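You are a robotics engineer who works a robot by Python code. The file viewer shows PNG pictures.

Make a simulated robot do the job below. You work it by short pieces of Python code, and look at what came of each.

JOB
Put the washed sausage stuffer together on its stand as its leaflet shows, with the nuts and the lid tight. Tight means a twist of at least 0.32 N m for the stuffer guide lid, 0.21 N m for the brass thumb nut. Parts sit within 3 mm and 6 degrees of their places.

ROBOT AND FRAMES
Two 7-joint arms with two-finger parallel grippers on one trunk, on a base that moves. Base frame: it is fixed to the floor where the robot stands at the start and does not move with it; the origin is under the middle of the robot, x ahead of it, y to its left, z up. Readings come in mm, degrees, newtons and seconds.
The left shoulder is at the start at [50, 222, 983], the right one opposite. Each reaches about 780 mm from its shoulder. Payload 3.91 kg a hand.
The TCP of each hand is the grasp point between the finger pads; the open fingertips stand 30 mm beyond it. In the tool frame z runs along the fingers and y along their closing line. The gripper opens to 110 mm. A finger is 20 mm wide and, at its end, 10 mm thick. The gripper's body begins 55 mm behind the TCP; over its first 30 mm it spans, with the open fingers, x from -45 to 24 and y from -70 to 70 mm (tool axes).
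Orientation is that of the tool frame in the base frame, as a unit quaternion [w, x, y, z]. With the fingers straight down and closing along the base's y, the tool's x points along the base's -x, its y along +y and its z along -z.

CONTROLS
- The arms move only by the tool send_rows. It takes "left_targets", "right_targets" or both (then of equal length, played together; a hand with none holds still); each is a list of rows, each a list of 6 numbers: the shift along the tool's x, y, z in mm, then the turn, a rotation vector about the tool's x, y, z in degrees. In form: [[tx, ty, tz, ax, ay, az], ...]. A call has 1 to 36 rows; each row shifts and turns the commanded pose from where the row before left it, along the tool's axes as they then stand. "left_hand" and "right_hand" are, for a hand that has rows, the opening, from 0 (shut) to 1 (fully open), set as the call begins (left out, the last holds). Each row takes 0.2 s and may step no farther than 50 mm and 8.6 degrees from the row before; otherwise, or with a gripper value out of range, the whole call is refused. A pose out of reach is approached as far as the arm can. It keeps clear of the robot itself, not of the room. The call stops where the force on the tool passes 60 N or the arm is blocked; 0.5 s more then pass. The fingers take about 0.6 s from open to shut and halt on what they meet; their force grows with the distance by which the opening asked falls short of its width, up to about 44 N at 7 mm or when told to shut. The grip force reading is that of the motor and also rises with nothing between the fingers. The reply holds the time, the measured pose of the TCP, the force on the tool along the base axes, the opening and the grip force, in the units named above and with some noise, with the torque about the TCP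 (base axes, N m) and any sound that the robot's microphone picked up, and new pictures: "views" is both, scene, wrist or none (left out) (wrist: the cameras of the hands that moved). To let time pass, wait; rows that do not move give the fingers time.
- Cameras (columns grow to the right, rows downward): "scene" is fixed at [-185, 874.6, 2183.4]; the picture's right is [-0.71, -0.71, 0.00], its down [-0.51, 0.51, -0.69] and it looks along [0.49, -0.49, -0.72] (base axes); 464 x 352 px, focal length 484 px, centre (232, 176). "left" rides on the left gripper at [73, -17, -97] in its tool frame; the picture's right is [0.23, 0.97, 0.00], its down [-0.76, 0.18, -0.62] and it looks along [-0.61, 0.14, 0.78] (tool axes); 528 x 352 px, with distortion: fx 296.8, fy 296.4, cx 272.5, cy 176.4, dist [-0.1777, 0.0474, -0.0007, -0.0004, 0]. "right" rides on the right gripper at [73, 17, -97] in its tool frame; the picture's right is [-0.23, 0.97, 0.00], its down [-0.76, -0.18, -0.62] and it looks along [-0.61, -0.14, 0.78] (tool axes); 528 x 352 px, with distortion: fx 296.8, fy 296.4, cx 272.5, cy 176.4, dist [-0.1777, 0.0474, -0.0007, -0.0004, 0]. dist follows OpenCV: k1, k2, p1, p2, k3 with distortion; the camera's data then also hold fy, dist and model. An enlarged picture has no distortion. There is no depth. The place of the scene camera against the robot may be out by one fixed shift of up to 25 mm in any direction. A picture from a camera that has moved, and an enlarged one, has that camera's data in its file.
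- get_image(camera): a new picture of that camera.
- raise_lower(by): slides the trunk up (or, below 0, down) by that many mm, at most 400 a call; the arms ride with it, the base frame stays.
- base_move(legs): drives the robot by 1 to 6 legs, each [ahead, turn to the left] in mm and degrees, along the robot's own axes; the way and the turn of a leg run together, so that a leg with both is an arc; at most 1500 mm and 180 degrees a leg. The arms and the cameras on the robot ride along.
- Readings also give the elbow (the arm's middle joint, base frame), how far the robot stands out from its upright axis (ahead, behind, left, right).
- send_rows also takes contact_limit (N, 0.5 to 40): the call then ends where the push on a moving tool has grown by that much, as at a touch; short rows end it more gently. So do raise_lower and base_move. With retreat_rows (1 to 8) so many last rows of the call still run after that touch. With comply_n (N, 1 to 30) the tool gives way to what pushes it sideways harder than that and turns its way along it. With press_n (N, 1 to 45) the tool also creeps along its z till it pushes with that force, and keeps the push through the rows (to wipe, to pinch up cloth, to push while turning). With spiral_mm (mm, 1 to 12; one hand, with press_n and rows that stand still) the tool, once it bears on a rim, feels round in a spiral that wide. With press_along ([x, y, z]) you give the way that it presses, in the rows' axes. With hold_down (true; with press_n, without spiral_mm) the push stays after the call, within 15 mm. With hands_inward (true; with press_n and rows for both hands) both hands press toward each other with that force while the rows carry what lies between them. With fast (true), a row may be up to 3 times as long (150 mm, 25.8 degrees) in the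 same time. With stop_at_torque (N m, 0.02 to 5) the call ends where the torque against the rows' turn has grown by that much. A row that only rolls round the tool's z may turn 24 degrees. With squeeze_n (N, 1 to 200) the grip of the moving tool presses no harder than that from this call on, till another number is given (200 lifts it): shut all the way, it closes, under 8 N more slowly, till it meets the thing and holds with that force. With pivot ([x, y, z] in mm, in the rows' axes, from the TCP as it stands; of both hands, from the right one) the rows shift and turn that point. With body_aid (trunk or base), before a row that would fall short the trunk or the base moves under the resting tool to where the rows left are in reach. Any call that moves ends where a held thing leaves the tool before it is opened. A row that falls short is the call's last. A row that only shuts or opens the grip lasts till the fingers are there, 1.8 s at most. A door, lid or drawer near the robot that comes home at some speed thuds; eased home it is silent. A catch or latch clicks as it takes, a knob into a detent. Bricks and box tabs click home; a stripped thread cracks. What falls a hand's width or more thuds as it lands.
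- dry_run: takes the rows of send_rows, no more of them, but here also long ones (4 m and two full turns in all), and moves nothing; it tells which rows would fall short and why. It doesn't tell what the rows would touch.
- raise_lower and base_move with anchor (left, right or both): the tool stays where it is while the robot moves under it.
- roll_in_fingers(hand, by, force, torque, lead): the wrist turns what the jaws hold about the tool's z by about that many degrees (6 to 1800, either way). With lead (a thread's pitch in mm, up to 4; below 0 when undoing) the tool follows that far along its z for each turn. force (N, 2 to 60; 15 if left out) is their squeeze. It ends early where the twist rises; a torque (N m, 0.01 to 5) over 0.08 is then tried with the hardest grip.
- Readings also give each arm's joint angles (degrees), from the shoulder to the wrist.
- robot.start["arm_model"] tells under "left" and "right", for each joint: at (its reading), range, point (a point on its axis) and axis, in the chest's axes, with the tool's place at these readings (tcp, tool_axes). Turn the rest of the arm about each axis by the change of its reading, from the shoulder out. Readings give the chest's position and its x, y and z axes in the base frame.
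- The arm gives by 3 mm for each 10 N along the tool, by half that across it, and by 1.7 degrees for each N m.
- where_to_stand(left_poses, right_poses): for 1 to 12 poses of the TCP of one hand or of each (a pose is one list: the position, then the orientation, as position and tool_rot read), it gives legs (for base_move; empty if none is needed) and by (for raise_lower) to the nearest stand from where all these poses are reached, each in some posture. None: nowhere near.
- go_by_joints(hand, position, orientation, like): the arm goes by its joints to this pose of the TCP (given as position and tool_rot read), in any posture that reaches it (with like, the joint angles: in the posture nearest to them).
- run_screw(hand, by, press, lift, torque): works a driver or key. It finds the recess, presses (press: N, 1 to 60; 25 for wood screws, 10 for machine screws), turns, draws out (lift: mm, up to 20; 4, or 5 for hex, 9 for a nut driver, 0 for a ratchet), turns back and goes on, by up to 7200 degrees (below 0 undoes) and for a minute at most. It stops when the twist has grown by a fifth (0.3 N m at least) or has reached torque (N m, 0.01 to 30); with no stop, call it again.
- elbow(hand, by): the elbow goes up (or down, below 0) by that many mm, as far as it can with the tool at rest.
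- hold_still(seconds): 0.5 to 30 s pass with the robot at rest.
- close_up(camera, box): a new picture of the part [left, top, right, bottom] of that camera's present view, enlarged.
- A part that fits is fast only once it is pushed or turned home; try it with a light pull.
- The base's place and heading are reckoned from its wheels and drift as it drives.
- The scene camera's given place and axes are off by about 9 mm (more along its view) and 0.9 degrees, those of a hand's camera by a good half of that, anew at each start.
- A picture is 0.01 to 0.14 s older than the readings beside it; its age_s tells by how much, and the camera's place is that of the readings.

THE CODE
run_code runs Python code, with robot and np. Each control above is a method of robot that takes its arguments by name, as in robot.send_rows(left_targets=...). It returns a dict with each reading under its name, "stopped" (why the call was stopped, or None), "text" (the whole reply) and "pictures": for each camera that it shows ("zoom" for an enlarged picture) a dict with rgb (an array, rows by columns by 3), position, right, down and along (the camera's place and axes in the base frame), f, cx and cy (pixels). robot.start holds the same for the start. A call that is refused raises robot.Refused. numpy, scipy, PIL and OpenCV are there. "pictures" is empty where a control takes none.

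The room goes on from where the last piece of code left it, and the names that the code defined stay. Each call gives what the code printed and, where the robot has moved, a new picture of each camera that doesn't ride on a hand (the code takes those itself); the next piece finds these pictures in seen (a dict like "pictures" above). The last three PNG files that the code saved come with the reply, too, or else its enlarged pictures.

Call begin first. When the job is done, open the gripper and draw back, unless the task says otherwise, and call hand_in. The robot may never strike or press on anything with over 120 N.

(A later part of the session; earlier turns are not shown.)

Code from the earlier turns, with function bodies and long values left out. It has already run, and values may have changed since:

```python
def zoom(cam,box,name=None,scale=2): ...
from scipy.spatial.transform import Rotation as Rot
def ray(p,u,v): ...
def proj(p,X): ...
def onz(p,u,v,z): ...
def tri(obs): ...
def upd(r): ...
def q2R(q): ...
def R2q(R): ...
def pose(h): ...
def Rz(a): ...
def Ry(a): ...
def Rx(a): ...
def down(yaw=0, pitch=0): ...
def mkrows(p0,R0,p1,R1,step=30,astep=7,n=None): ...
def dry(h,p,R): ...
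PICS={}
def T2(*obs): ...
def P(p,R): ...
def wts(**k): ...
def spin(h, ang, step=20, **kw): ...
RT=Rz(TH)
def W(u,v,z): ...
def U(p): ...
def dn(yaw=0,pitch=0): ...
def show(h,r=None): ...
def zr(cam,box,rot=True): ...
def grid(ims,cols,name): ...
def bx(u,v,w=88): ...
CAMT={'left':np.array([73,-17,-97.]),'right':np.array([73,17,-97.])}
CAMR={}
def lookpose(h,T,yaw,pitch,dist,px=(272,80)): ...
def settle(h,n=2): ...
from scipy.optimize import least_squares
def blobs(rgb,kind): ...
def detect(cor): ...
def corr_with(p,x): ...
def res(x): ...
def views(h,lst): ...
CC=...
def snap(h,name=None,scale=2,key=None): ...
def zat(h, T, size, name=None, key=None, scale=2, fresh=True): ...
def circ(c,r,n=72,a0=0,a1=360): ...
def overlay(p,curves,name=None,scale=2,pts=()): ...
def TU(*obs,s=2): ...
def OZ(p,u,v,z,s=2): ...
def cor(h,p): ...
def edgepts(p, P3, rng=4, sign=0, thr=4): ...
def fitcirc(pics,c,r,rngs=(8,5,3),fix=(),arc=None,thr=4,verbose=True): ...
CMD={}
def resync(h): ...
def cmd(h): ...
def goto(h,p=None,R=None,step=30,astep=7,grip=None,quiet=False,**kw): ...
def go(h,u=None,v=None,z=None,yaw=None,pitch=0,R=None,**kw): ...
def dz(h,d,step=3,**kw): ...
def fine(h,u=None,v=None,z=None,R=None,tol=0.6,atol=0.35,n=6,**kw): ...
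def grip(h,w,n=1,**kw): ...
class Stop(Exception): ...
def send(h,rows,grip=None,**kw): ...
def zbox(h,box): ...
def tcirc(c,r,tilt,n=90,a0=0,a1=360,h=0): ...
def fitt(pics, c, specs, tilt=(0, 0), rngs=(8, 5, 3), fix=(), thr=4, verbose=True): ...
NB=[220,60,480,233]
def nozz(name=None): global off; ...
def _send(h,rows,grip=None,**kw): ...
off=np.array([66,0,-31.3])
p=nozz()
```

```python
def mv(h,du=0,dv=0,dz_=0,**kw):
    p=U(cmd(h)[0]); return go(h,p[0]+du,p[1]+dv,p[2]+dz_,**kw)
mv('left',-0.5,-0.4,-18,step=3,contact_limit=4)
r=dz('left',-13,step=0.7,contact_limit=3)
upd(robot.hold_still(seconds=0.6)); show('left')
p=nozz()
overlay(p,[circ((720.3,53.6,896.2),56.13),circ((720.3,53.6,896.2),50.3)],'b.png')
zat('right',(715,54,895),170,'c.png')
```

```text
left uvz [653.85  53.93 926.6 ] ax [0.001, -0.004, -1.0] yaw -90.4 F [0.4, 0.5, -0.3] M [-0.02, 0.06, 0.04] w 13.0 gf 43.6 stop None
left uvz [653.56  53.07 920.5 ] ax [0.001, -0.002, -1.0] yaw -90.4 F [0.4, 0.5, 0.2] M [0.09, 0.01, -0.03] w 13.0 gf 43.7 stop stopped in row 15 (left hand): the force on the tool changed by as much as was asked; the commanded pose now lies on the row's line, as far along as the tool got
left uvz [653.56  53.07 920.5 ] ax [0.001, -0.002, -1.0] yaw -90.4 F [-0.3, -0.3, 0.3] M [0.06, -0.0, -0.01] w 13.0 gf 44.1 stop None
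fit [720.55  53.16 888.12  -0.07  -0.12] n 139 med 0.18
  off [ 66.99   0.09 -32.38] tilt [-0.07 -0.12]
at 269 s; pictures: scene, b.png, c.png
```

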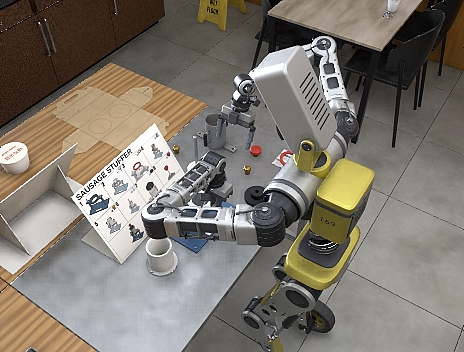

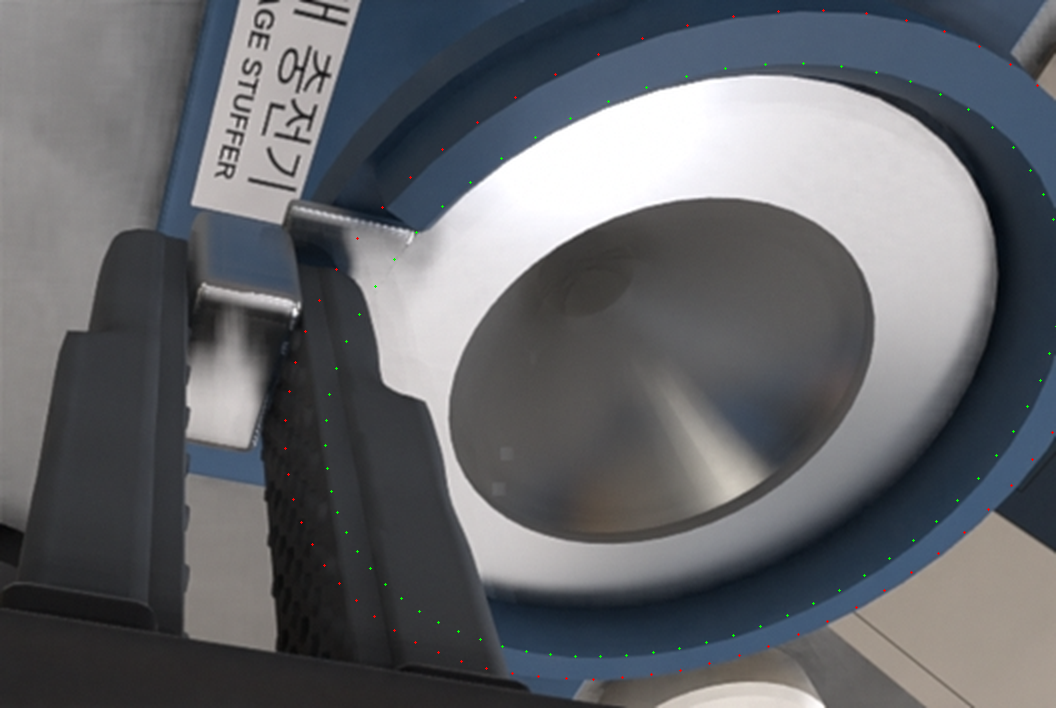

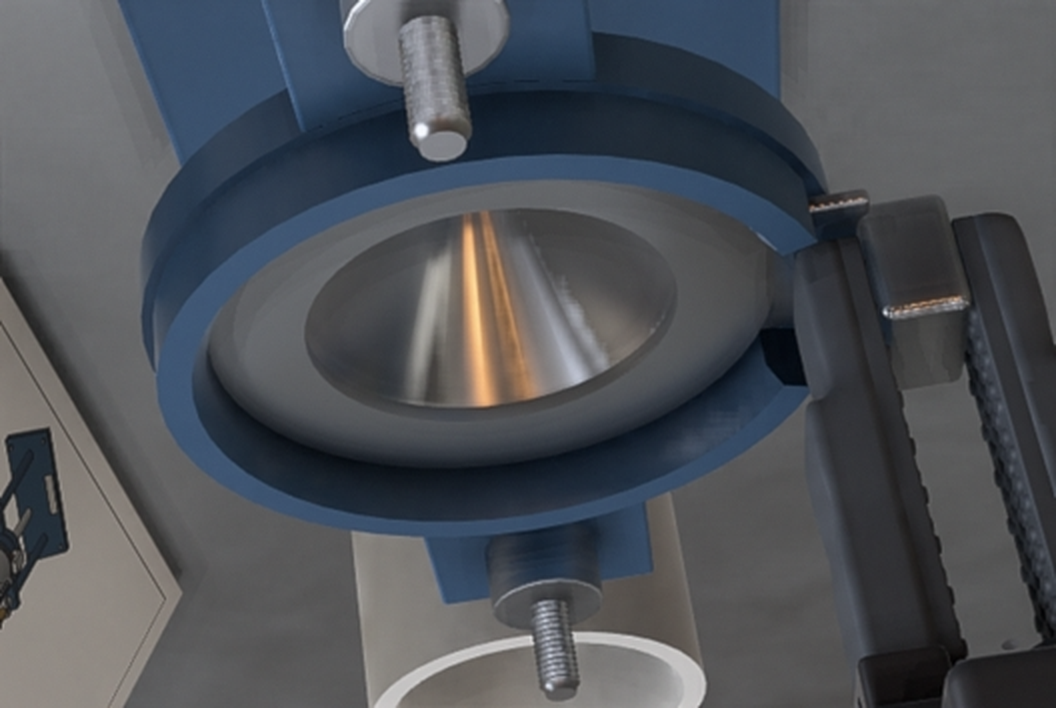

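```python
grip('left',22,n=3)
dz('left',35,step=5)
go('left',712,125,1010,-90,0,grip=1); settle('left')
p=zat('left',(715,54,890),200)
x=fitt([p],(720.3,53.6,896.2),[(56.13,0,-150,150),(50.3,0,-150,150)],fix='zab')
y=fitt([p],(720.3,53.6,887.5),[(30.73,0,0,360)],fix='ab')
overlay(p,[circ(x[:3],56.13),circ(y[:3],30.73)],'a.png')
go('left',640,330,1080,-30,0)
```

```text
left uvz [653.56  53.07 920.6 ] ax [0.001, -0.002, -1.0] yaw -90.4 F [-0.4, -0.0, 0.9] M [-0.03, 0.04, -0.01] w 22.3 gf 0.1 stop None
left uvz [652.7   52.84 954.7 ] ax [0.001, -0.002, -1.0] yaw -90.4 F [0.2, -0.1, -0.1] M [-0.01, -0.03, 0.01] w 22.3 gf 0.0 stop None
left uvz [ 714.07  126.55 1008.  ] ax [-0.004, -0.001, -1.0] yaw -89.9 F [-0.7, 0.1, 0.3] M [0.01, 0.03, 0.01] w 109.4 gf 0.0 stop None
fit [720.4   52.84 896.2    0.     0.  ] n 167 med 0.23
fit [720.22  53.04 888.88   0.     0.  ] n 87 med 0.23
left uvz [ 639.02  329.18 1082.7 ] ax [0.0, 0.0, -1.0] yaw -30.0 F [0.1, -0.2, 0.2] M [-0.01, 0.0, 0.01] w 109.4 gf 0.1 stop None
at 275 s; pictures: scene, a.png
```

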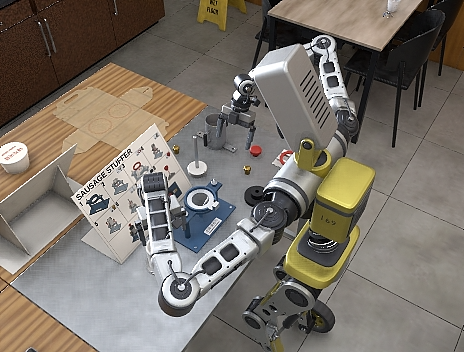

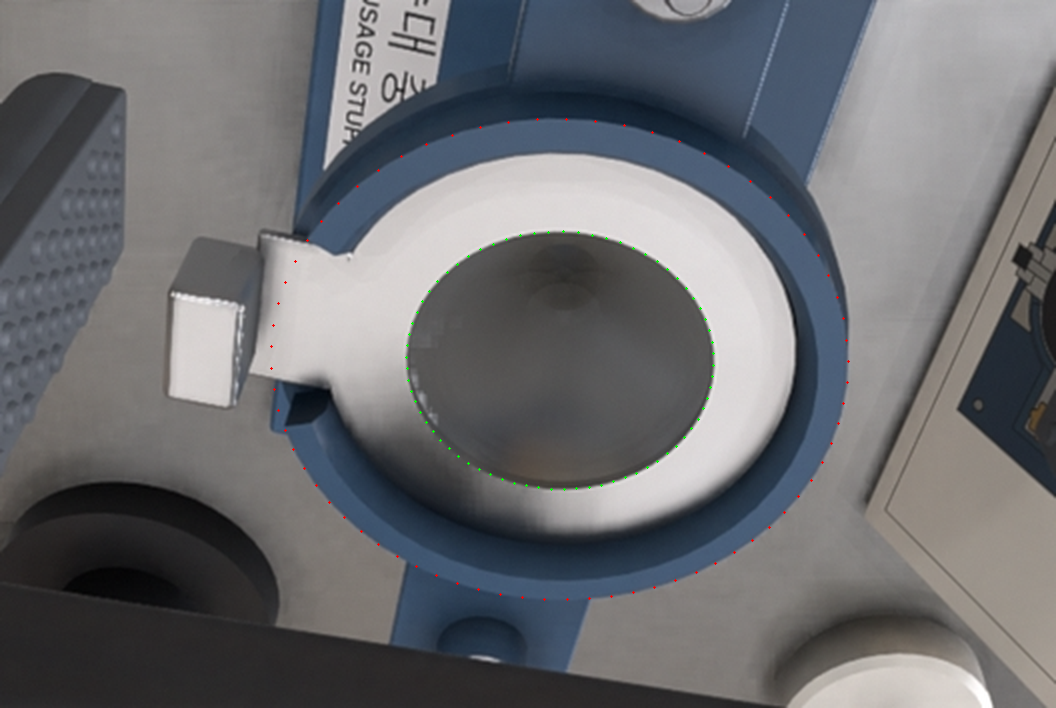

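```python
def withpose(p,h,pt,Rt):
    # picture p with its camera placed by the tool pose (pt,Rt) and the calibrated mount
    q=dict(p); Rc=Rt@CAMRN[h]; q['position']=pt+Rt@CAMTN[h]; q['right'],q['down'],q['along']=Rc.T; return q
# nominal mounts (exact from the given numbers), then corrected
CAMRN={};CAMTN={}
for h,sg in (('left',1),('right',-1)):
    al=np.array([-0.61,0.14*sg,0.78]); 
    Rs=[]
print(CAMR['left'],CAMR['right'])
TEST=[]
go('right',715,-30,1040,-268,0)
P0,R0c=cmd('right')
rng=np.random.default_rng(0)
for i in range(12):
    pT=W(720+rng.uniform(-25,25),-25+rng.uniform(-25,25),1030+rng.uniform(-25,25)); RT_=dn(-255+rng.uniform(-12,12),rng.uniform(-6,6))
    rows=mkrows(P0,R0c,pT,RT_)
    r=upd(robot.send_rows(right_targets=rows)); assert not r['stopped'] and 'out of reach' not in r['text']
    P0,R0c=pT,RT_
    raw=robot.get_image(camera='right')['pictures']['right']
    TEST.append((pT,RT_,pose('right'),raw))
CMD['right']=[P0,R0c,8]
d=np.array([U(t[2][0]-t[0]) for t in TEST]); print('tcp-cmd',d.mean(0),d.std(0))
d=np.array([np.degrees(Rot.from_matrix(t[1].T@t[2][1]).as_rotvec()) for t in TEST]); print('rot',d.mean(0),d.std(0))
d=np.array([t[1].T@(t[3]['position']-t[0]) for t in TEST]); print('cam in cmd',d.mean(0),d.std(0))
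Rm=[t[1].T@np.stack([t[3]['right'],t[3]['down'],t[3]['along']],1) for t in TEST]; Rmean=Rot.from_matrix(Rm).mean().as_matrix()
print('cam rot',np.array([np.degrees(Rot.from_matrix(Rmean.T@m).as_rotvec()) for m in Rm]).std(0))
A=[];B=[]
for t in TEST:
    p=cor('right',t[3]); A.append(fitt([p],(720.3,53.6,888),[(30.73,0,0,360)],fix='zab',rngs=(5,3),verbose=False)[:2])
    q=dict(t[3]); q['position']=t[0]+t[1]@d.mean(0); q['right'],q['down'],q['along']=(t[1]@Rmean).T
    B.append(fitt([cor('right',q)],(720.3,53.6,888),[(30.73,0,0,360)],fix='zab',rngs=(5,3),verbose=False)[:2])
print('given',np.mean(A,0),np.std(A,0),'commanded',np.mean(B,0),np.std(B,0))
```

```text
[[ 0.23 -0.76 -0.61]
 [ 0.97  0.18  0.14]
 [-0.   -0.62  0.78]] [[-0.23 -0.76 -0.61]
 [ 0.97 -0.18 -0.14]
 [ 0.   -0.62  0.78]]
right uvz [ 714.37  -31.45 1040.7 ] ax [-0.003, 0.003, -1.0] yaw 91.8 F [1.0, -1.3, -0.6] M [0.04, -0.01, 0.02] w 110.0 gf 0.0 stop None
tcp-cmd [-0.51  0.19 -0.69] [0.98 0.94 0.8 ]
rot [0.05 0.06 0.09] [0.13 0.15 0.16]
cam in cmd [ 72.47  18.76 -96.91] [1.13 0.79 1.26]
cam rot [0.11 0.13 0.09]
given [719.79  52.89] [0.79 0.78] commanded [719.87  52.94] [0.66 0.97]
at 287 s; pictures: scene
```

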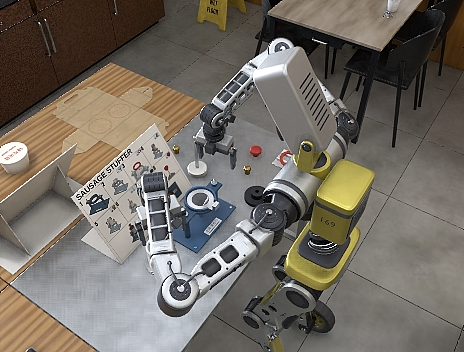

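```python
go('right',700,-200,1060,-180,0)
GC=(600,-390,775)
for key,yaw,pitch,dist,n in (('g1',-180,0,260,'a.png'),('g2',-90,15,270,'b.png'),('g3',-10,0,270,'c.png')):
    p,R=lookpose('right',GC,yaw,pitch,dist,(272,95)); print(U(p))
    goto('right',p+[0,0,60],R); goto('right',p,R); settle('right')
    zat('right',GC,210,n,key=key)
```

```text
right uvz [ 700.45 -199.76 1059.4 ] ax [0.005, 0.006, -1.0] yaw -180.0 F [0.2, -0.1, 0.4] M [-0.03, -0.0, 0.01] w 110.0 gf 0.1 stop None
[ 626.98 -397.09  916.8 ]
right uvz [ 623.56 -398.13  976.6 ] ax [0.001, 0.006, -1.0] yaw 179.9 F [-0.1, 0.0, 1.0] M [-0.02, -0.01, -0.01] w 110.0 gf 0.0 stop None
right uvz [ 625.44 -398.93  917.1 ] ax [-0.002, 0.004, -1.0] yaw 179.9 F [0.4, 0.3, -0.6] M [-0.0, -0.01, -0.02] w 110.0 gf 0.0 stop None
[ 608.02 -321.15  912.86]
right uvz [ 609.35 -321.91  973.9 ] ax [-0.001, -0.259, -0.966] yaw -89.7 F [0.5, 0.1, 0.4] M [-0.01, 0.0, 0.02] w 110.0 gf 0.0 stop None
right uvz [ 608.22 -320.45  909.8 ] ax [-0.001, -0.259, -0.966] yaw -90.0 F [-0.0, -0.1, -0.8] M [0.03, -0.02, -0.05] w 110.0 gf 0.0 stop None
[ 571.04 -376.75  925.98]
right uvz [ 571.68 -376.56  984.9 ] ax [-0.002, 0.002, -1.0] yaw -10.1 F [-0.8, -0.5, 0.4] M [-0.0, -0.01, 0.02] w 110.0 gf 0.1 stop None
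right uvz [ 572.07 -376.64  926.9 ] ax [-0.002, 0.0, -1.0] yaw -10.1 F [-0.4, 0.4, 0.0] M [-0.02, 0.0, -0.02] w 110.0 gf 0.0 stop None
at 302 s; pictures: scene, a.png, b.png, c.png
```

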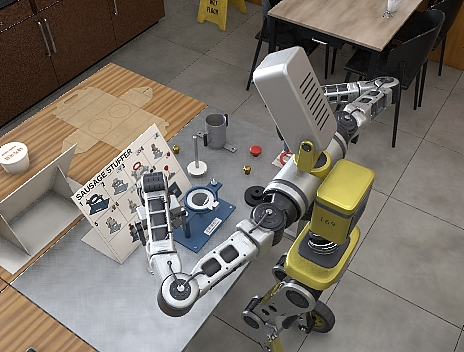

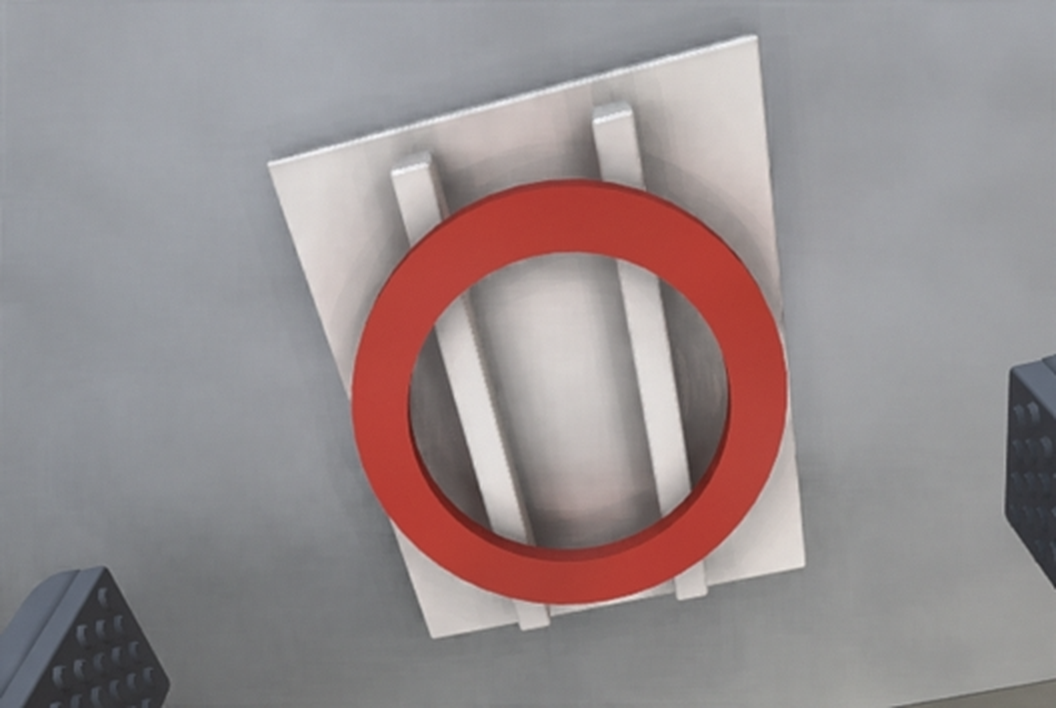

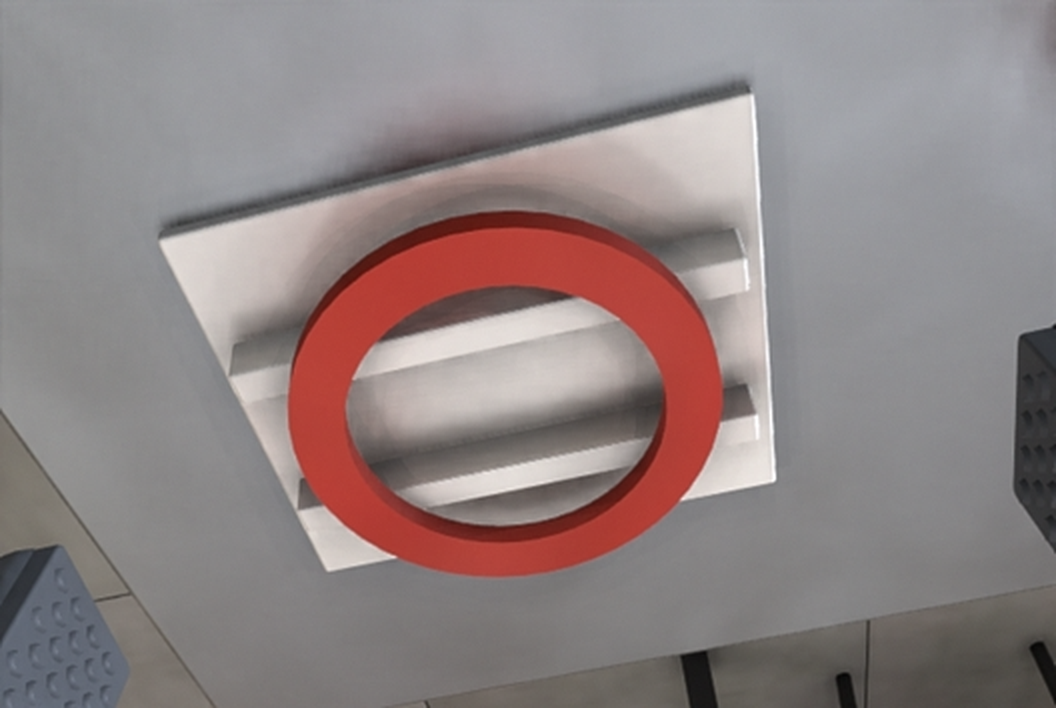

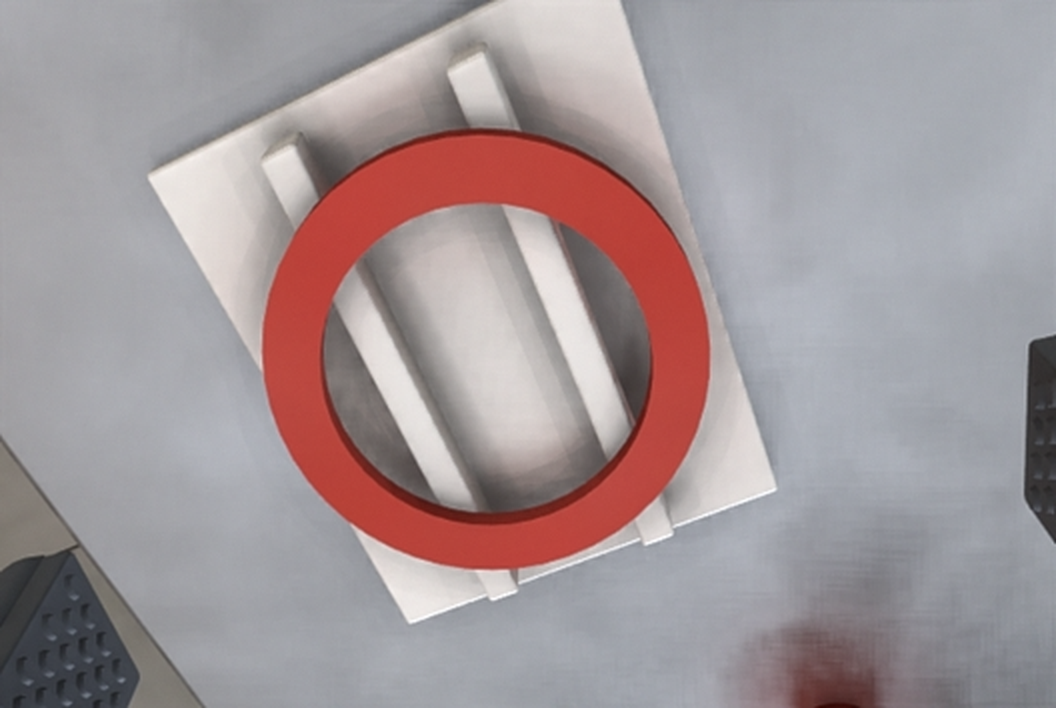

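```python
g1,g2,g3=PICS['g1'],PICS['g2'],PICS['g3']
c0,e=TU((g1,569,403),(g2,506,410),(g3,487,360)); print(c0,e)
go_=fitcirc([g1,g2,g3],c0+[0,0,3],44); gi=fitcirc([g1,g2,g3],go_,32.5,rngs=(5,3,2))
print('tray',TU((g1,268,162),(g2,752,93),(g3,776,488)),TU((g1,757,37),(g2,775,479),(g3,411,623)),TU((g1,805,565),(g2,329,570),(g3,149,178)),TU((g1,432,637),(g2,160,240)))
print('rail',TU((g1,391,174),(g2,746,257),(g3,672,537)),TU((g1,429,164),(g2,749,288),(g3,644,545)),TU((g1,593,119),(g2,757,414),(g3,517,593)),TU((g1,632,111),(g2,758,437),(g3,490,600)))
print('rail other end',TU((g1,522,630),(g2,230,376),(g3,485,54)),TU((g1,706,595),(g3,262,163)))
grid([overlay(p,[circ(go_[:3],go_[3]),circ(gi[:3],gi[3]),circ(gi[:3]-[0,0,5],gi[3])]) for p in (g1,g2)],1,'a.png')
```

```text
[ 593.07 -397.21  773.15] [0.1, 0.5, 0.6]
circle [ 593.26 -396.88  780.2    47.44] n 265 med 0.5
circle [ 592.83 -396.84  777.91   34.36] n 177 med 0.42
tray (array([ 653.5 , -347.3 ,  762.03]), [0.5, 0.5, 0.3]) (array([ 652.8 , -446.9 ,  762.31]), [1.0, 0.7, 0.5]) (array([ 533.31, -446.17,  762.73]), [1.0, 0.8, 0.5]) (array([ 533.55, -346.28,  762.41]), [0.7, 0.7])
rail (array([ 648.31, -373.35,  774.99]), [0.9, 1.0, 0.8]) (array([ 648.27, -380.76,  774.37]), [1.0, 0.9, 0.4]) (array([ 648.25, -413.79,  774.69]), [0.6, 0.7, 0.6]) (array([ 647.91, -421.14,  774.06]), [0.7, 0.7, 0.4])
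rail other end (array([ 538.65, -372.47,  775.19]), [1.0, 0.8, 0.5]) (array([ 538.54, -419.82,  777.  ]), [0.3, 0.3])
at 302 s; pictures: a.png
```

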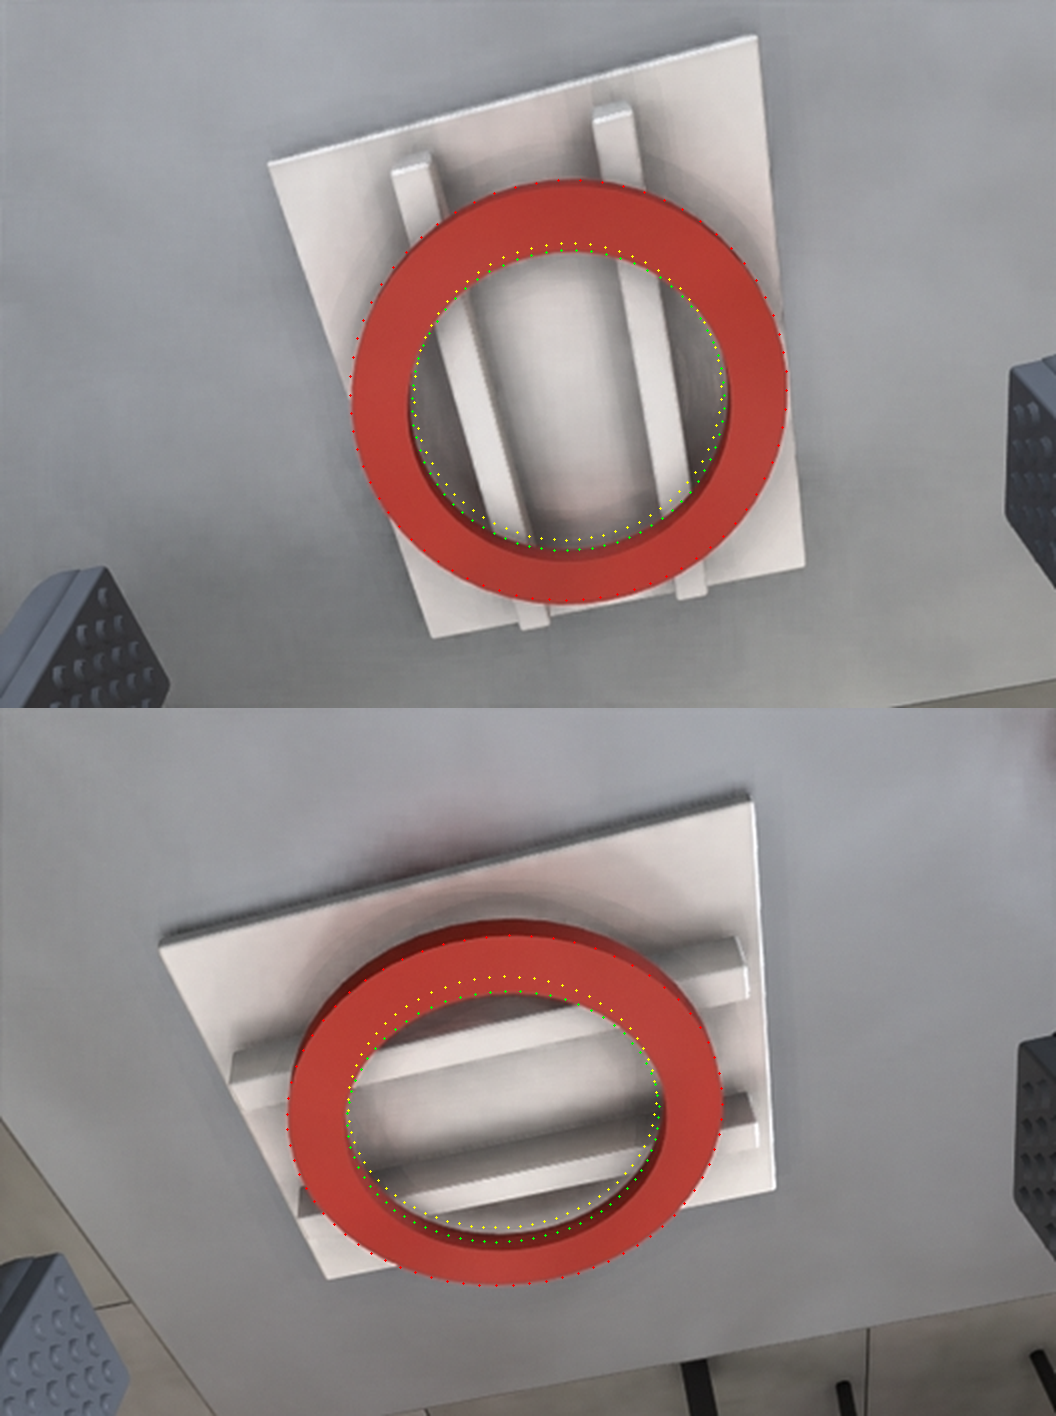

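```python
go('right',593.1,-396.8,850,-10,0,grip=106/110)
go('right',593.1,-396.8,805.0,step=4,contact_limit=4)
GB=[130,40,430,240]
p=zbox('right',GB)
x=fitt([p],(593.1,-396.8,780),[(47.2,0,-90,90),(35,0,90,270)],fix='ab',rngs=(6,3))
print(x[:3]-U(pose('right')[0]))
overlay(p,[circ(x[:3],47.2),circ(x[:3],35)],'a.png')
```

```text
right uvz [ 592.81 -397.63  849.3 ] ax [-0.002, 0.0, -1.0] yaw -10.1 F [0.7, -0.9, -0.3] M [0.01, -0.01, -0.01] w 106.1 gf 0.1 stop None
right uvz [ 592.98 -396.34  805.8 ] ax [0.0, 0.0, -1.0] yaw -10.1 F [0.2, -1.3, 0.0] M [-0.0, -0.02, 0.01] w 106.1 gf 0.1 stop None
fit [ 593.68 -397.29  781.58    0.      0.  ] n 180 med 0.18
[  0.7   -0.95 -24.22]
at 306 s; pictures: scene, a.png
```

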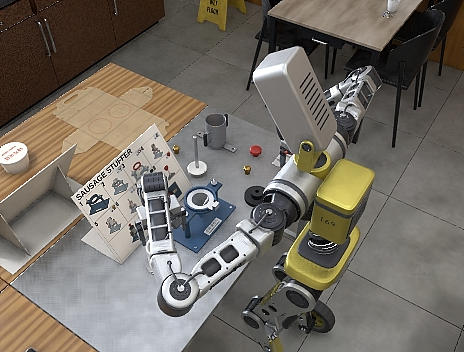

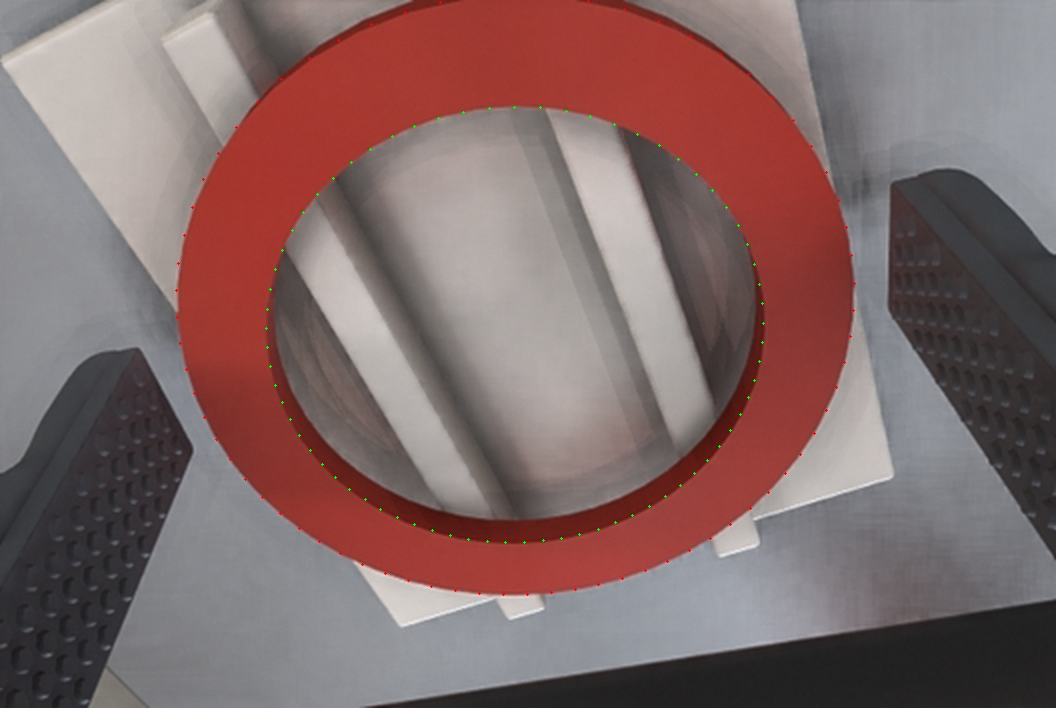

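```python
def toolray(p,h,u,v,s=2):
    # ray in the tool frame, by the calibrated mount
    o,d=ray(p,(u+.5)/s-.5,(v+.5)/s-.5); Rc=np.stack([p['right'],p['down'],p['along']],1)
    Rm=CAMR[h]@Rot.from_rotvec(np.radians(CC[h][3:])).as_matrix()
    return CAMT[h]+CAMR[h]@CC[h][:3], Rm@Rc.T@d
def tooly(p,h,u,v,y):
    o,d=toolray(p,h,u,v); return o+d*(y-o[1])/d[1]
print(tooly(p,'right',137,348,-53.05),tooly(p,'right',192,450,-53.05),tooly(p,'right',893,185,53.05),tooly(p,'right',889,310,53.05))
grip('right',0,n=5,squeeze_n=12)
dz('right',8,step=2)
GB=[130,30,430,230]
def gask(name=None):
    p=zbox('right',GB); t=U(pose('right')[0])
    x=fitt([p],t+[0,0,-24.5],[(47.2,0,-70,70),(35,0,0,360)],rngs=(6,3)); print('off',x[:3]-t)
    if name: overlay(p,[tcirc(x[:3],47.2,x[3:]),tcirc(x[:3],35,x[3:])],name)
    return p
gask('a.png'); upd(robot.hold_still(seconds=2)); gask('b.png'); show('right')
```

```text
[ 10.15 -53.05  28.01] [ -8.79 -53.05  27.93] [10.99 53.05 25.98] [-7.57 53.05 26.38]
right uvz [ 592.98 -396.34  805.8 ] ax [0.0, 0.0, -1.0] yaw -10.1 F [0.2, -0.4, -0.2] M [0.03, -0.01, 0.0] w 91.7 gf 11.2 stop None
right uvz [ 592.21 -397.61  813.9 ] ax [0.0, 0.0, -1.0] yaw -10.1 F [0.4, 0.4, 0.4] M [0.03, 0.0, 0.01] w 91.7 gf 11.2 stop None
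fit [ 593.45 -397.58  790.36   -0.44    0.23] n 175 med 0.22
off [  1.25   0.03 -23.54]
fit [ 593.55 -397.73  790.4    -0.44    0.24] n 175 med 0.22
off [  1.26  -0.01 -23.5 ]
right uvz [ 592.28 -397.72  813.9 ] ax [0.0, 0.0, -1.0] yaw -10.1 F [0.2, 0.4, -0.4] M [0.0, 0.05, 0.01] w 91.7 gf 10.9 stop None
at 311 s; pictures: scene, a.png, b.png
```

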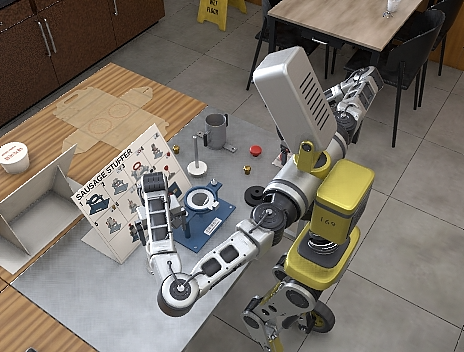

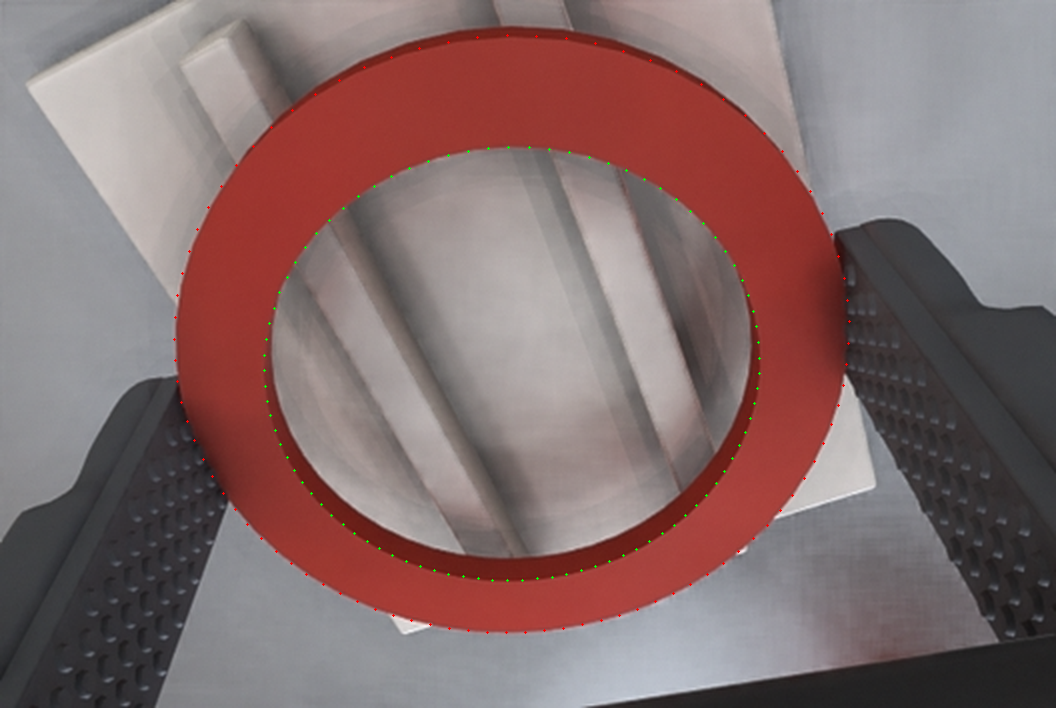

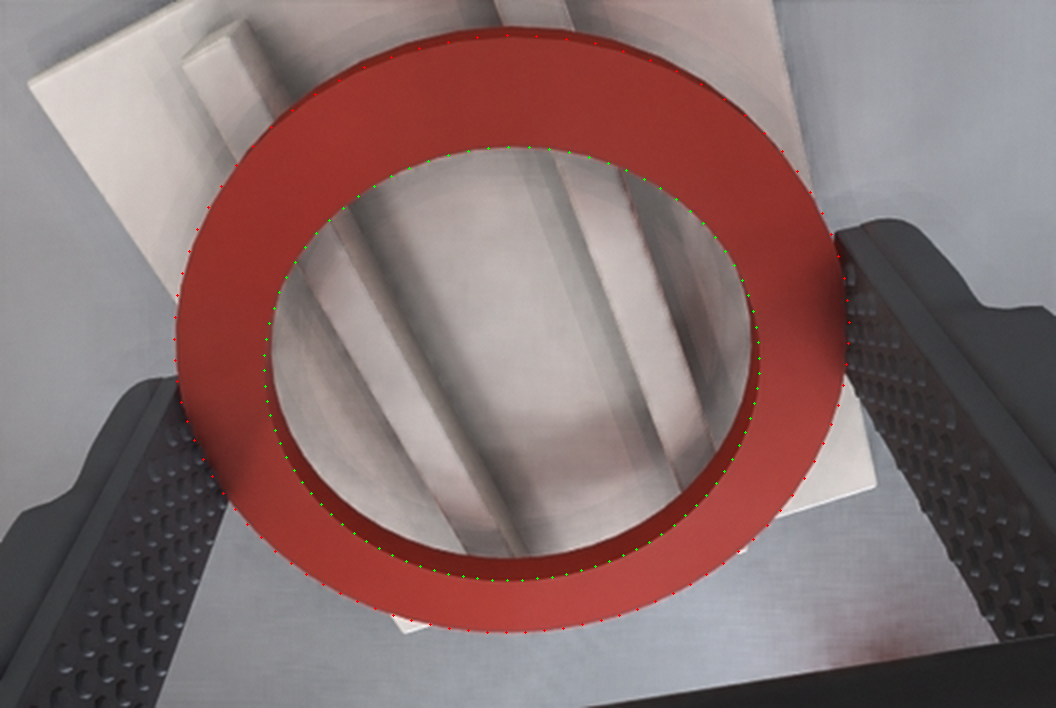

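```python
go('right',z=850,step=6)
go('right',z=985,step=14)
gask()
go('right',719.1,53.4,985,step=18)
go('right',719.1,53.4,934,step=6)
p=gask()
def ringfit(p,verbose=True,arc=(-150,150)): return fitt([p],(720.3,53.6,896.2),[(56.13,0,*arc)],fix='zab',rngs=(7,4,3),verbose=verbose)
GB2=[120,0,450,220]
p=zbox('right',GB2); t=U(pose('right')[0])
x=fitt([p],t+[0,0,-24],[(47.2,0,-70,70),(35,0,0,360)],rngs=(6,3)); y=ringfit(p,arc=(110,250))
overlay(p,[tcirc(x[:3],47.2,x[3:]),circ(y[:3],56.13),circ(y[:3],50.3)],'a.png')
```

```text
right uvz [ 593.14 -396.57  851.5 ] ax [0.0, 0.0, -1.0] yaw -10.1 F [0.1, 0.7, -0.6] M [0.01, 0.01, -0.02] w 91.7 gf 11.2 stop None
right uvz [ 591.7  -394.64  986.1 ] ax [-0.002, 0.0, -1.0] yaw -10.2 F [0.2, -1.3, -0.1] M [0.02, 0.03, -0.02] w 91.7 gf 11.2 stop None
fit [ 593.11 -395.52  962.27   -0.52    0.27] n 174 med 0.2
off [  1.41  -0.88 -23.83]
right uvz [719.23  55.39 985.3 ] ax [-0.006, -0.001, -1.0] yaw -10.1 F [0.9, -0.3, -0.1] M [0.01, -0.01, -0.02] w 91.7 gf 11.0 stop None
right uvz [718.57  54.71 934.6 ] ax [-0.004, 0.001, -1.0] yaw -10.1 F [-0.7, 0.1, -0.3] M [0.0, 0.0, -0.01] w 91.7 gf 11.6 stop None
fit [710.87  54.8  910.33   6.43 -15.26] n 77 med 0.44
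off [ -7.7    0.09 -24.27]
fit [721.29  53.73 910.44  -0.37   0.06] n 173 med 0.21
fit [719.72  54.32 896.2    0.     0.  ] n 55 med 0.72
at 323 s; pictures: scene, a.png
```

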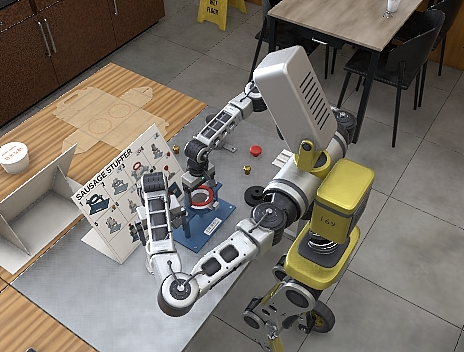

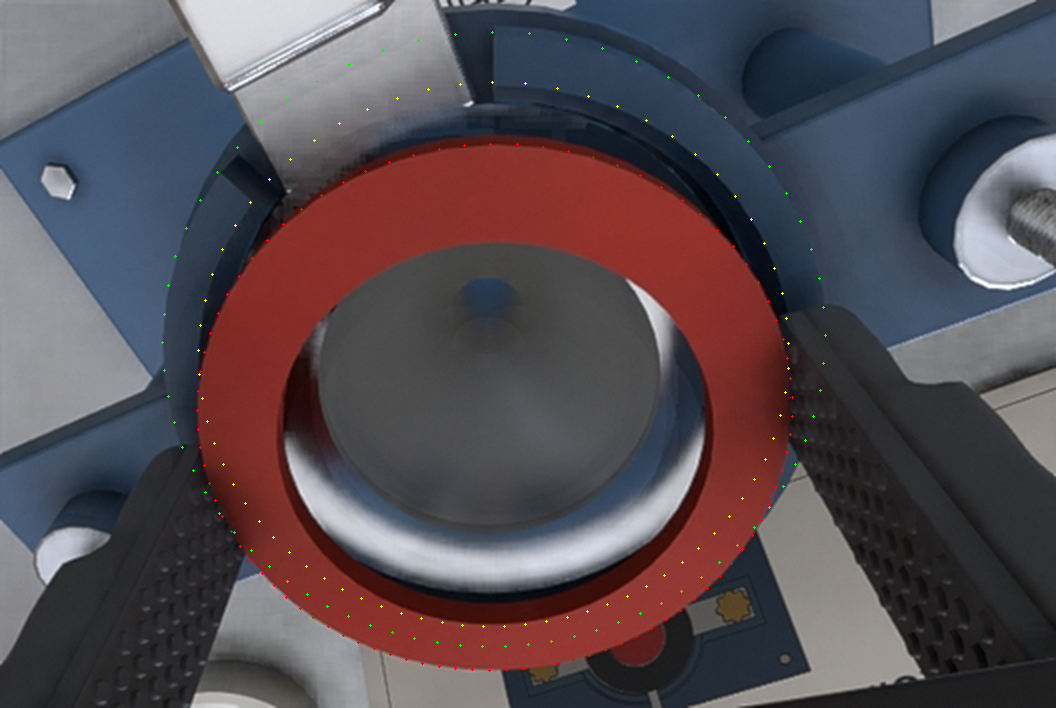

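```python
def rel(name=None):
    p=zbox('right',GB2); t=U(pose('right')[0])
    x=fitt([p],t+[1.2,0,-23.8],[(47.2,0,-70,70),(35,0,0,360)],rngs=(10,6,3),fix='ab')
    y=fitt([p],(720.3,53.6,888),[(30.73,0,-110,110)],rngs=(8,5,3),fix='zab')
    if name: overlay(p,[tcirc(x[:3],47.2,x[3:]),circ(y[:3],30.73),circ((y[0],y[1],896.2),50.3)],name)
    print('gasket - nozzle',x[:3]-y[:3]); return x[:3]-y[:3]
d=rel()
mv('right',-d[0],-d[1],-3)
r=dz('right',-10,step=0.7,contact_limit=2.5)
d=rel('a.png')
```

```text
fit [721.22  53.63 910.5    0.     0.  ] n 174 med 0.22
fit [720.44  53.39 888.     0.     0.  ] n 73 med 0.46
gasket - nozzle [ 0.77  0.24 22.5 ]
right uvz [718.12  55.01 929.4 ] ax [-0.004, 0.001, -1.0] yaw -10.1 F [-0.1, -0.1, -0.4] M [0.02, -0.02, -0.03] w 91.7 gf 11.4 stop None
right uvz [720.17  53.56 926.5 ] ax [-0.004, 0.001, -1.0] yaw -10.1 F [0.6, 0.2, 0.6] M [-0.03, 0.01, 0.03] w 91.7 gf 11.6 stop stopped in row 8 (right hand): the force on the tool changed by as much as was asked; the commanded pose now lies on the row's line, as far along as the tool got
fit [721.1   52.55 903.41   0.     0.  ] n 163 med 0.26
fit [720.57  52.42 888.     0.     0.  ] n 77 med 0.41
gasket - nozzle [ 0.54  0.13 15.41]
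at 326 s; pictures: scene, a.png
```

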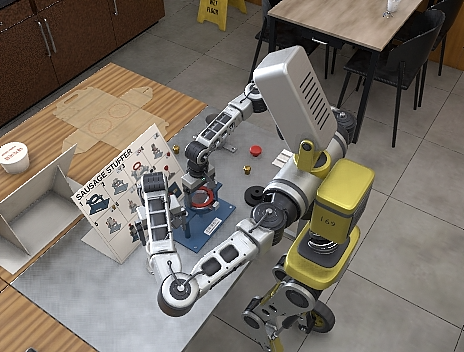

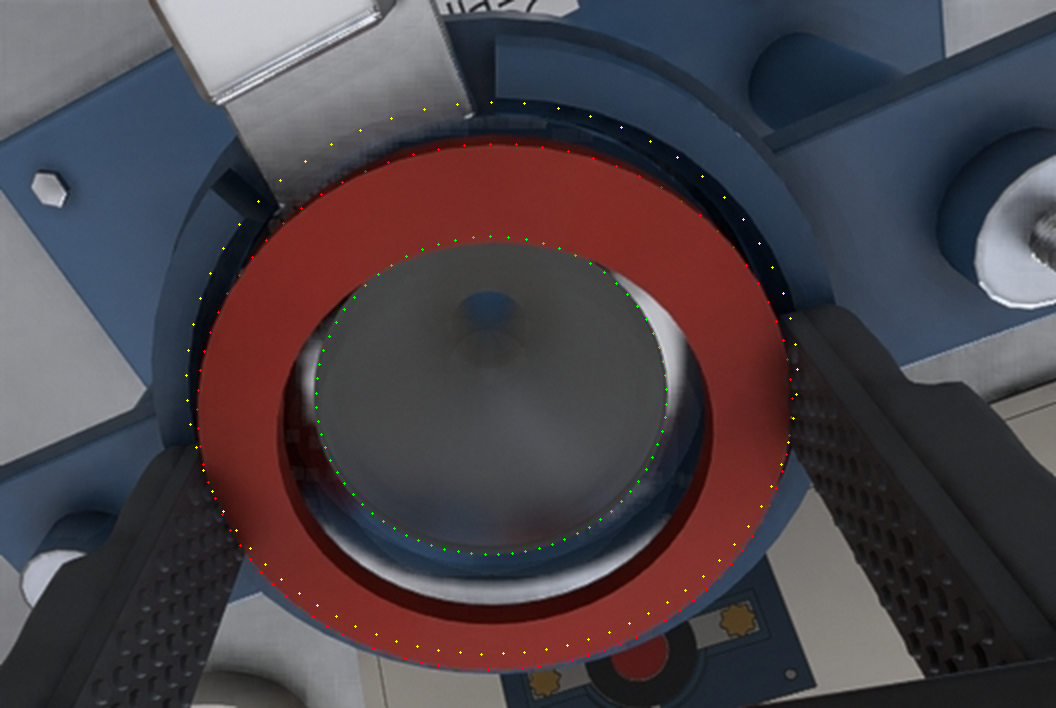

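```python
mv('right',-0.4,0,0.6)
grip('right',100,n=3)
dz('right',45,step=8)
go('right',670,60,985,-10,0,grip=1); settle('right')
pa=zat('right',(720,54,893),170)
go('right',730,110,990,-100,0); settle('right')
pb=zat('right',(720,54,893),170)
ims=[]
for p in (pa,pb):
    y=fitt([p],(720.3,53.6,896.2),[(56.13,0,-150,150),(50.3,0,-150,150)],fix='zab',rngs=(6,3))
    x=fitt([p],(y[0],y[1],893),[(35,0,0,360)],fix='zab',rngs=(6,3))
    n_=fitt([p],(y[0],y[1],888),[(30.73,0,0,360)],fix='zab',rngs=(5,3))
    ims.append(overlay(p,[circ(y[:3],50.3),circ(x[:3],35),circ(x[:3],47.2)]))
grid(ims,1,'a.png')
```

```text
right uvz [719.14  54.49 928.  ] ax [-0.004, 0.001, -1.0] yaw -10.1 F [0.0, -0.4, 0.1] M [0.01, 0.01, 0.0] w 91.7 gf 12.3 stop None
right uvz [719.14  54.49 928.1 ] ax [-0.004, 0.001, -1.0] yaw -10.1 F [1.0, -0.2, -0.2] M [0.01, -0.01, 0.02] w 99.8 gf 0.0 stop None
right uvz [718.15  53.17 973.1 ] ax [-0.004, 0.001, -1.0] yaw -10.1 F [0.4, -0.3, 0.0] M [-0.04, -0.0, 0.04] w 99.8 gf 0.1 stop None
right uvz [668.11  59.12 985.6 ] ax [0.007, -0.003, -1.0] yaw -10.1 F [-1.0, -0.8, 0.2] M [-0.01, -0.02, -0.02] w 109.8 gf 0.0 stop None
right uvz [730.99 111.68 989.  ] ax [-0.001, -0.003, -1.0] yaw -100.0 F [0.6, -0.0, -0.7] M [-0.03, 0.01, 0.0] w 109.8 gf 0.0 stop None
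fit [721.86  53.63 896.2    0.     0.  ] n 176 med 0.28
fit [722.68  53.   893.     0.     0.  ] n 87 med 0.49
fit [721.41  52.87 888.     0.     0.  ] n 90 med 0.26
fit [719.45  52.27 896.2    0.     0.  ] n 164 med 0.87
fit [719.76  51.72 893.     0.     0.  ] n 89 med 1.08
fit [719.48  52.   888.     0.     0.  ] n 85 med 1.03
at 334 s; pictures: scene, a.png
```

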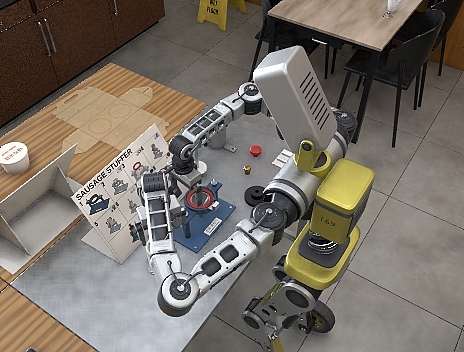

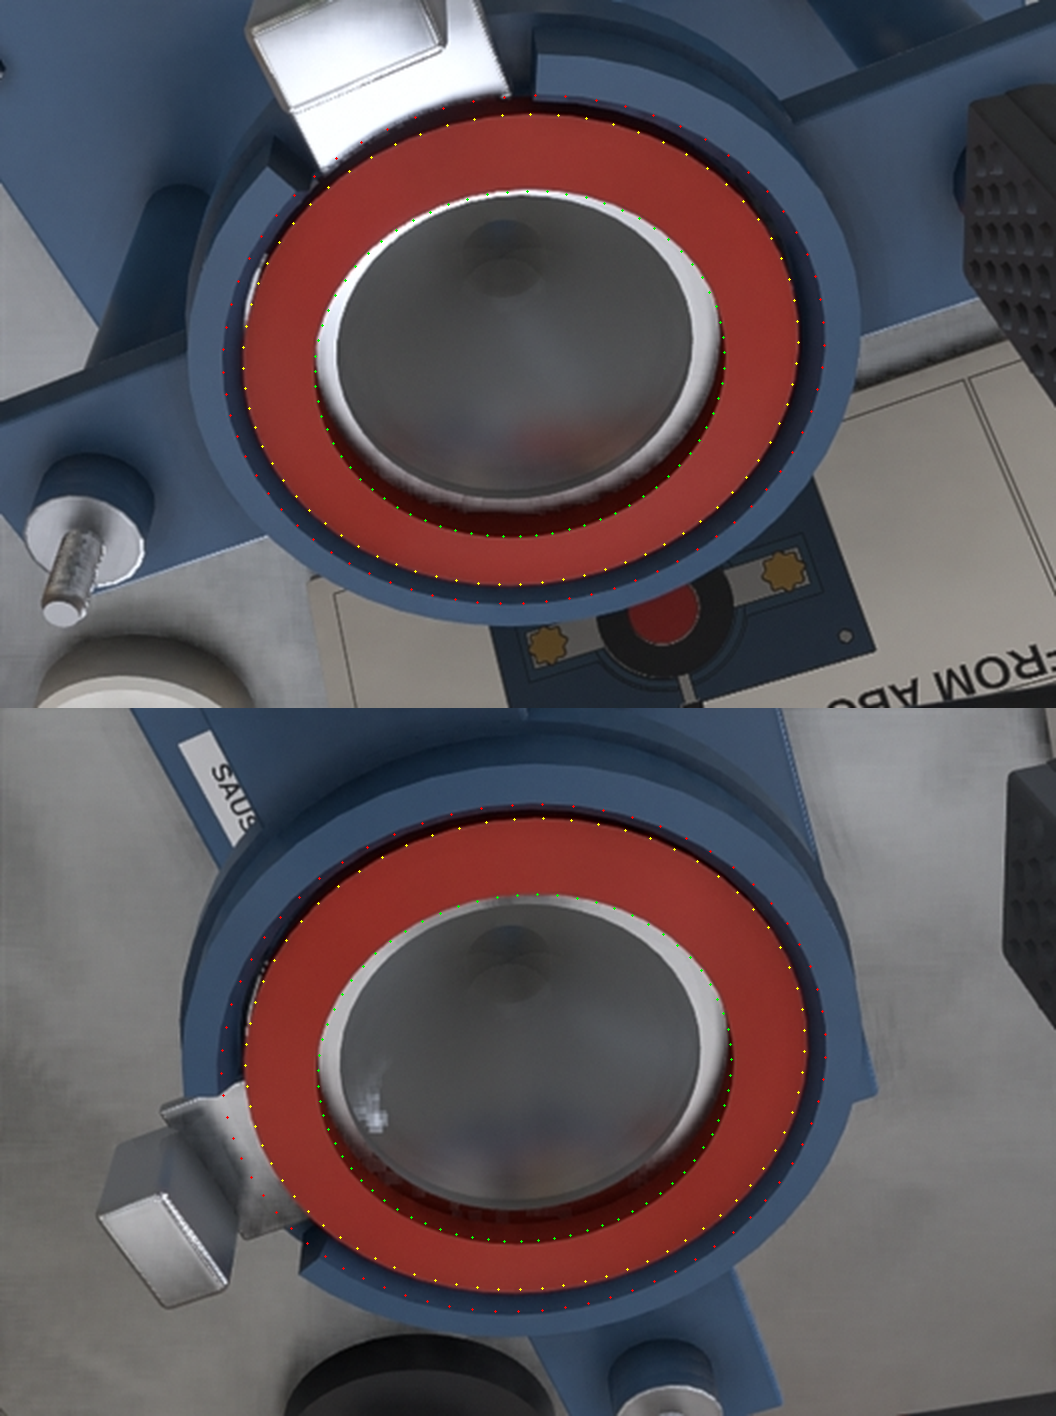

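```python
go('right',700,-100,1070,-60,0)
BC=(915,-320,830)
for key,yaw,pitch,dist,n in (('b1',0,0,340,'a.png'),('b2',-75,0,360,'b.png'),('b3',-30,15,380,'c.png')):
    p,R=lookpose('right',BC,yaw,pitch,dist,(272,105)); print(U(p)); assert p[2]>1020
    goto('right',p,R); settle('right')
    zat('right',BC,280,n,key=key)
```

```text
right uvz [ 700.27  -99.4  1073.5 ] ax [0.006, 0.001, -1.0] yaw -59.4 F [-0.5, -0.5, 0.5] M [0.0, 0.0, 0.01] w 109.8 gf 0.0 stop None
[ 847.7  -303.28 1040.86]
right uvz [ 847.1  -304.16 1040.6 ] ax [0.006, -0.001, -1.0] yaw -0.1 F [0.0, 0.2, -0.1] M [-0.04, -0.01, 0.0] w 109.8 gf 0.0 stop None
[ 913.51 -242.18 1058.97]
right uvz [ 912.03 -241.31 1060.  ] ax [0.006, 0.0, -1.0] yaw -75.4 F [0.1, 0.6, -0.2] M [-0.02, 0.01, -0.02] w 109.8 gf 0.1 stop None
[ 799.86 -229.64 1046.97]
right uvz [ 799.16 -229.98 1045.5 ] ax [0.231, -0.135, -0.964] yaw -29.9 F [-0.4, 0.3, 0.4] M [-0.01, 0.06, 0.01] w 109.8 gf 0.1 stop None
at 344 s; pictures: scene, a.png, b.png, c.png
```

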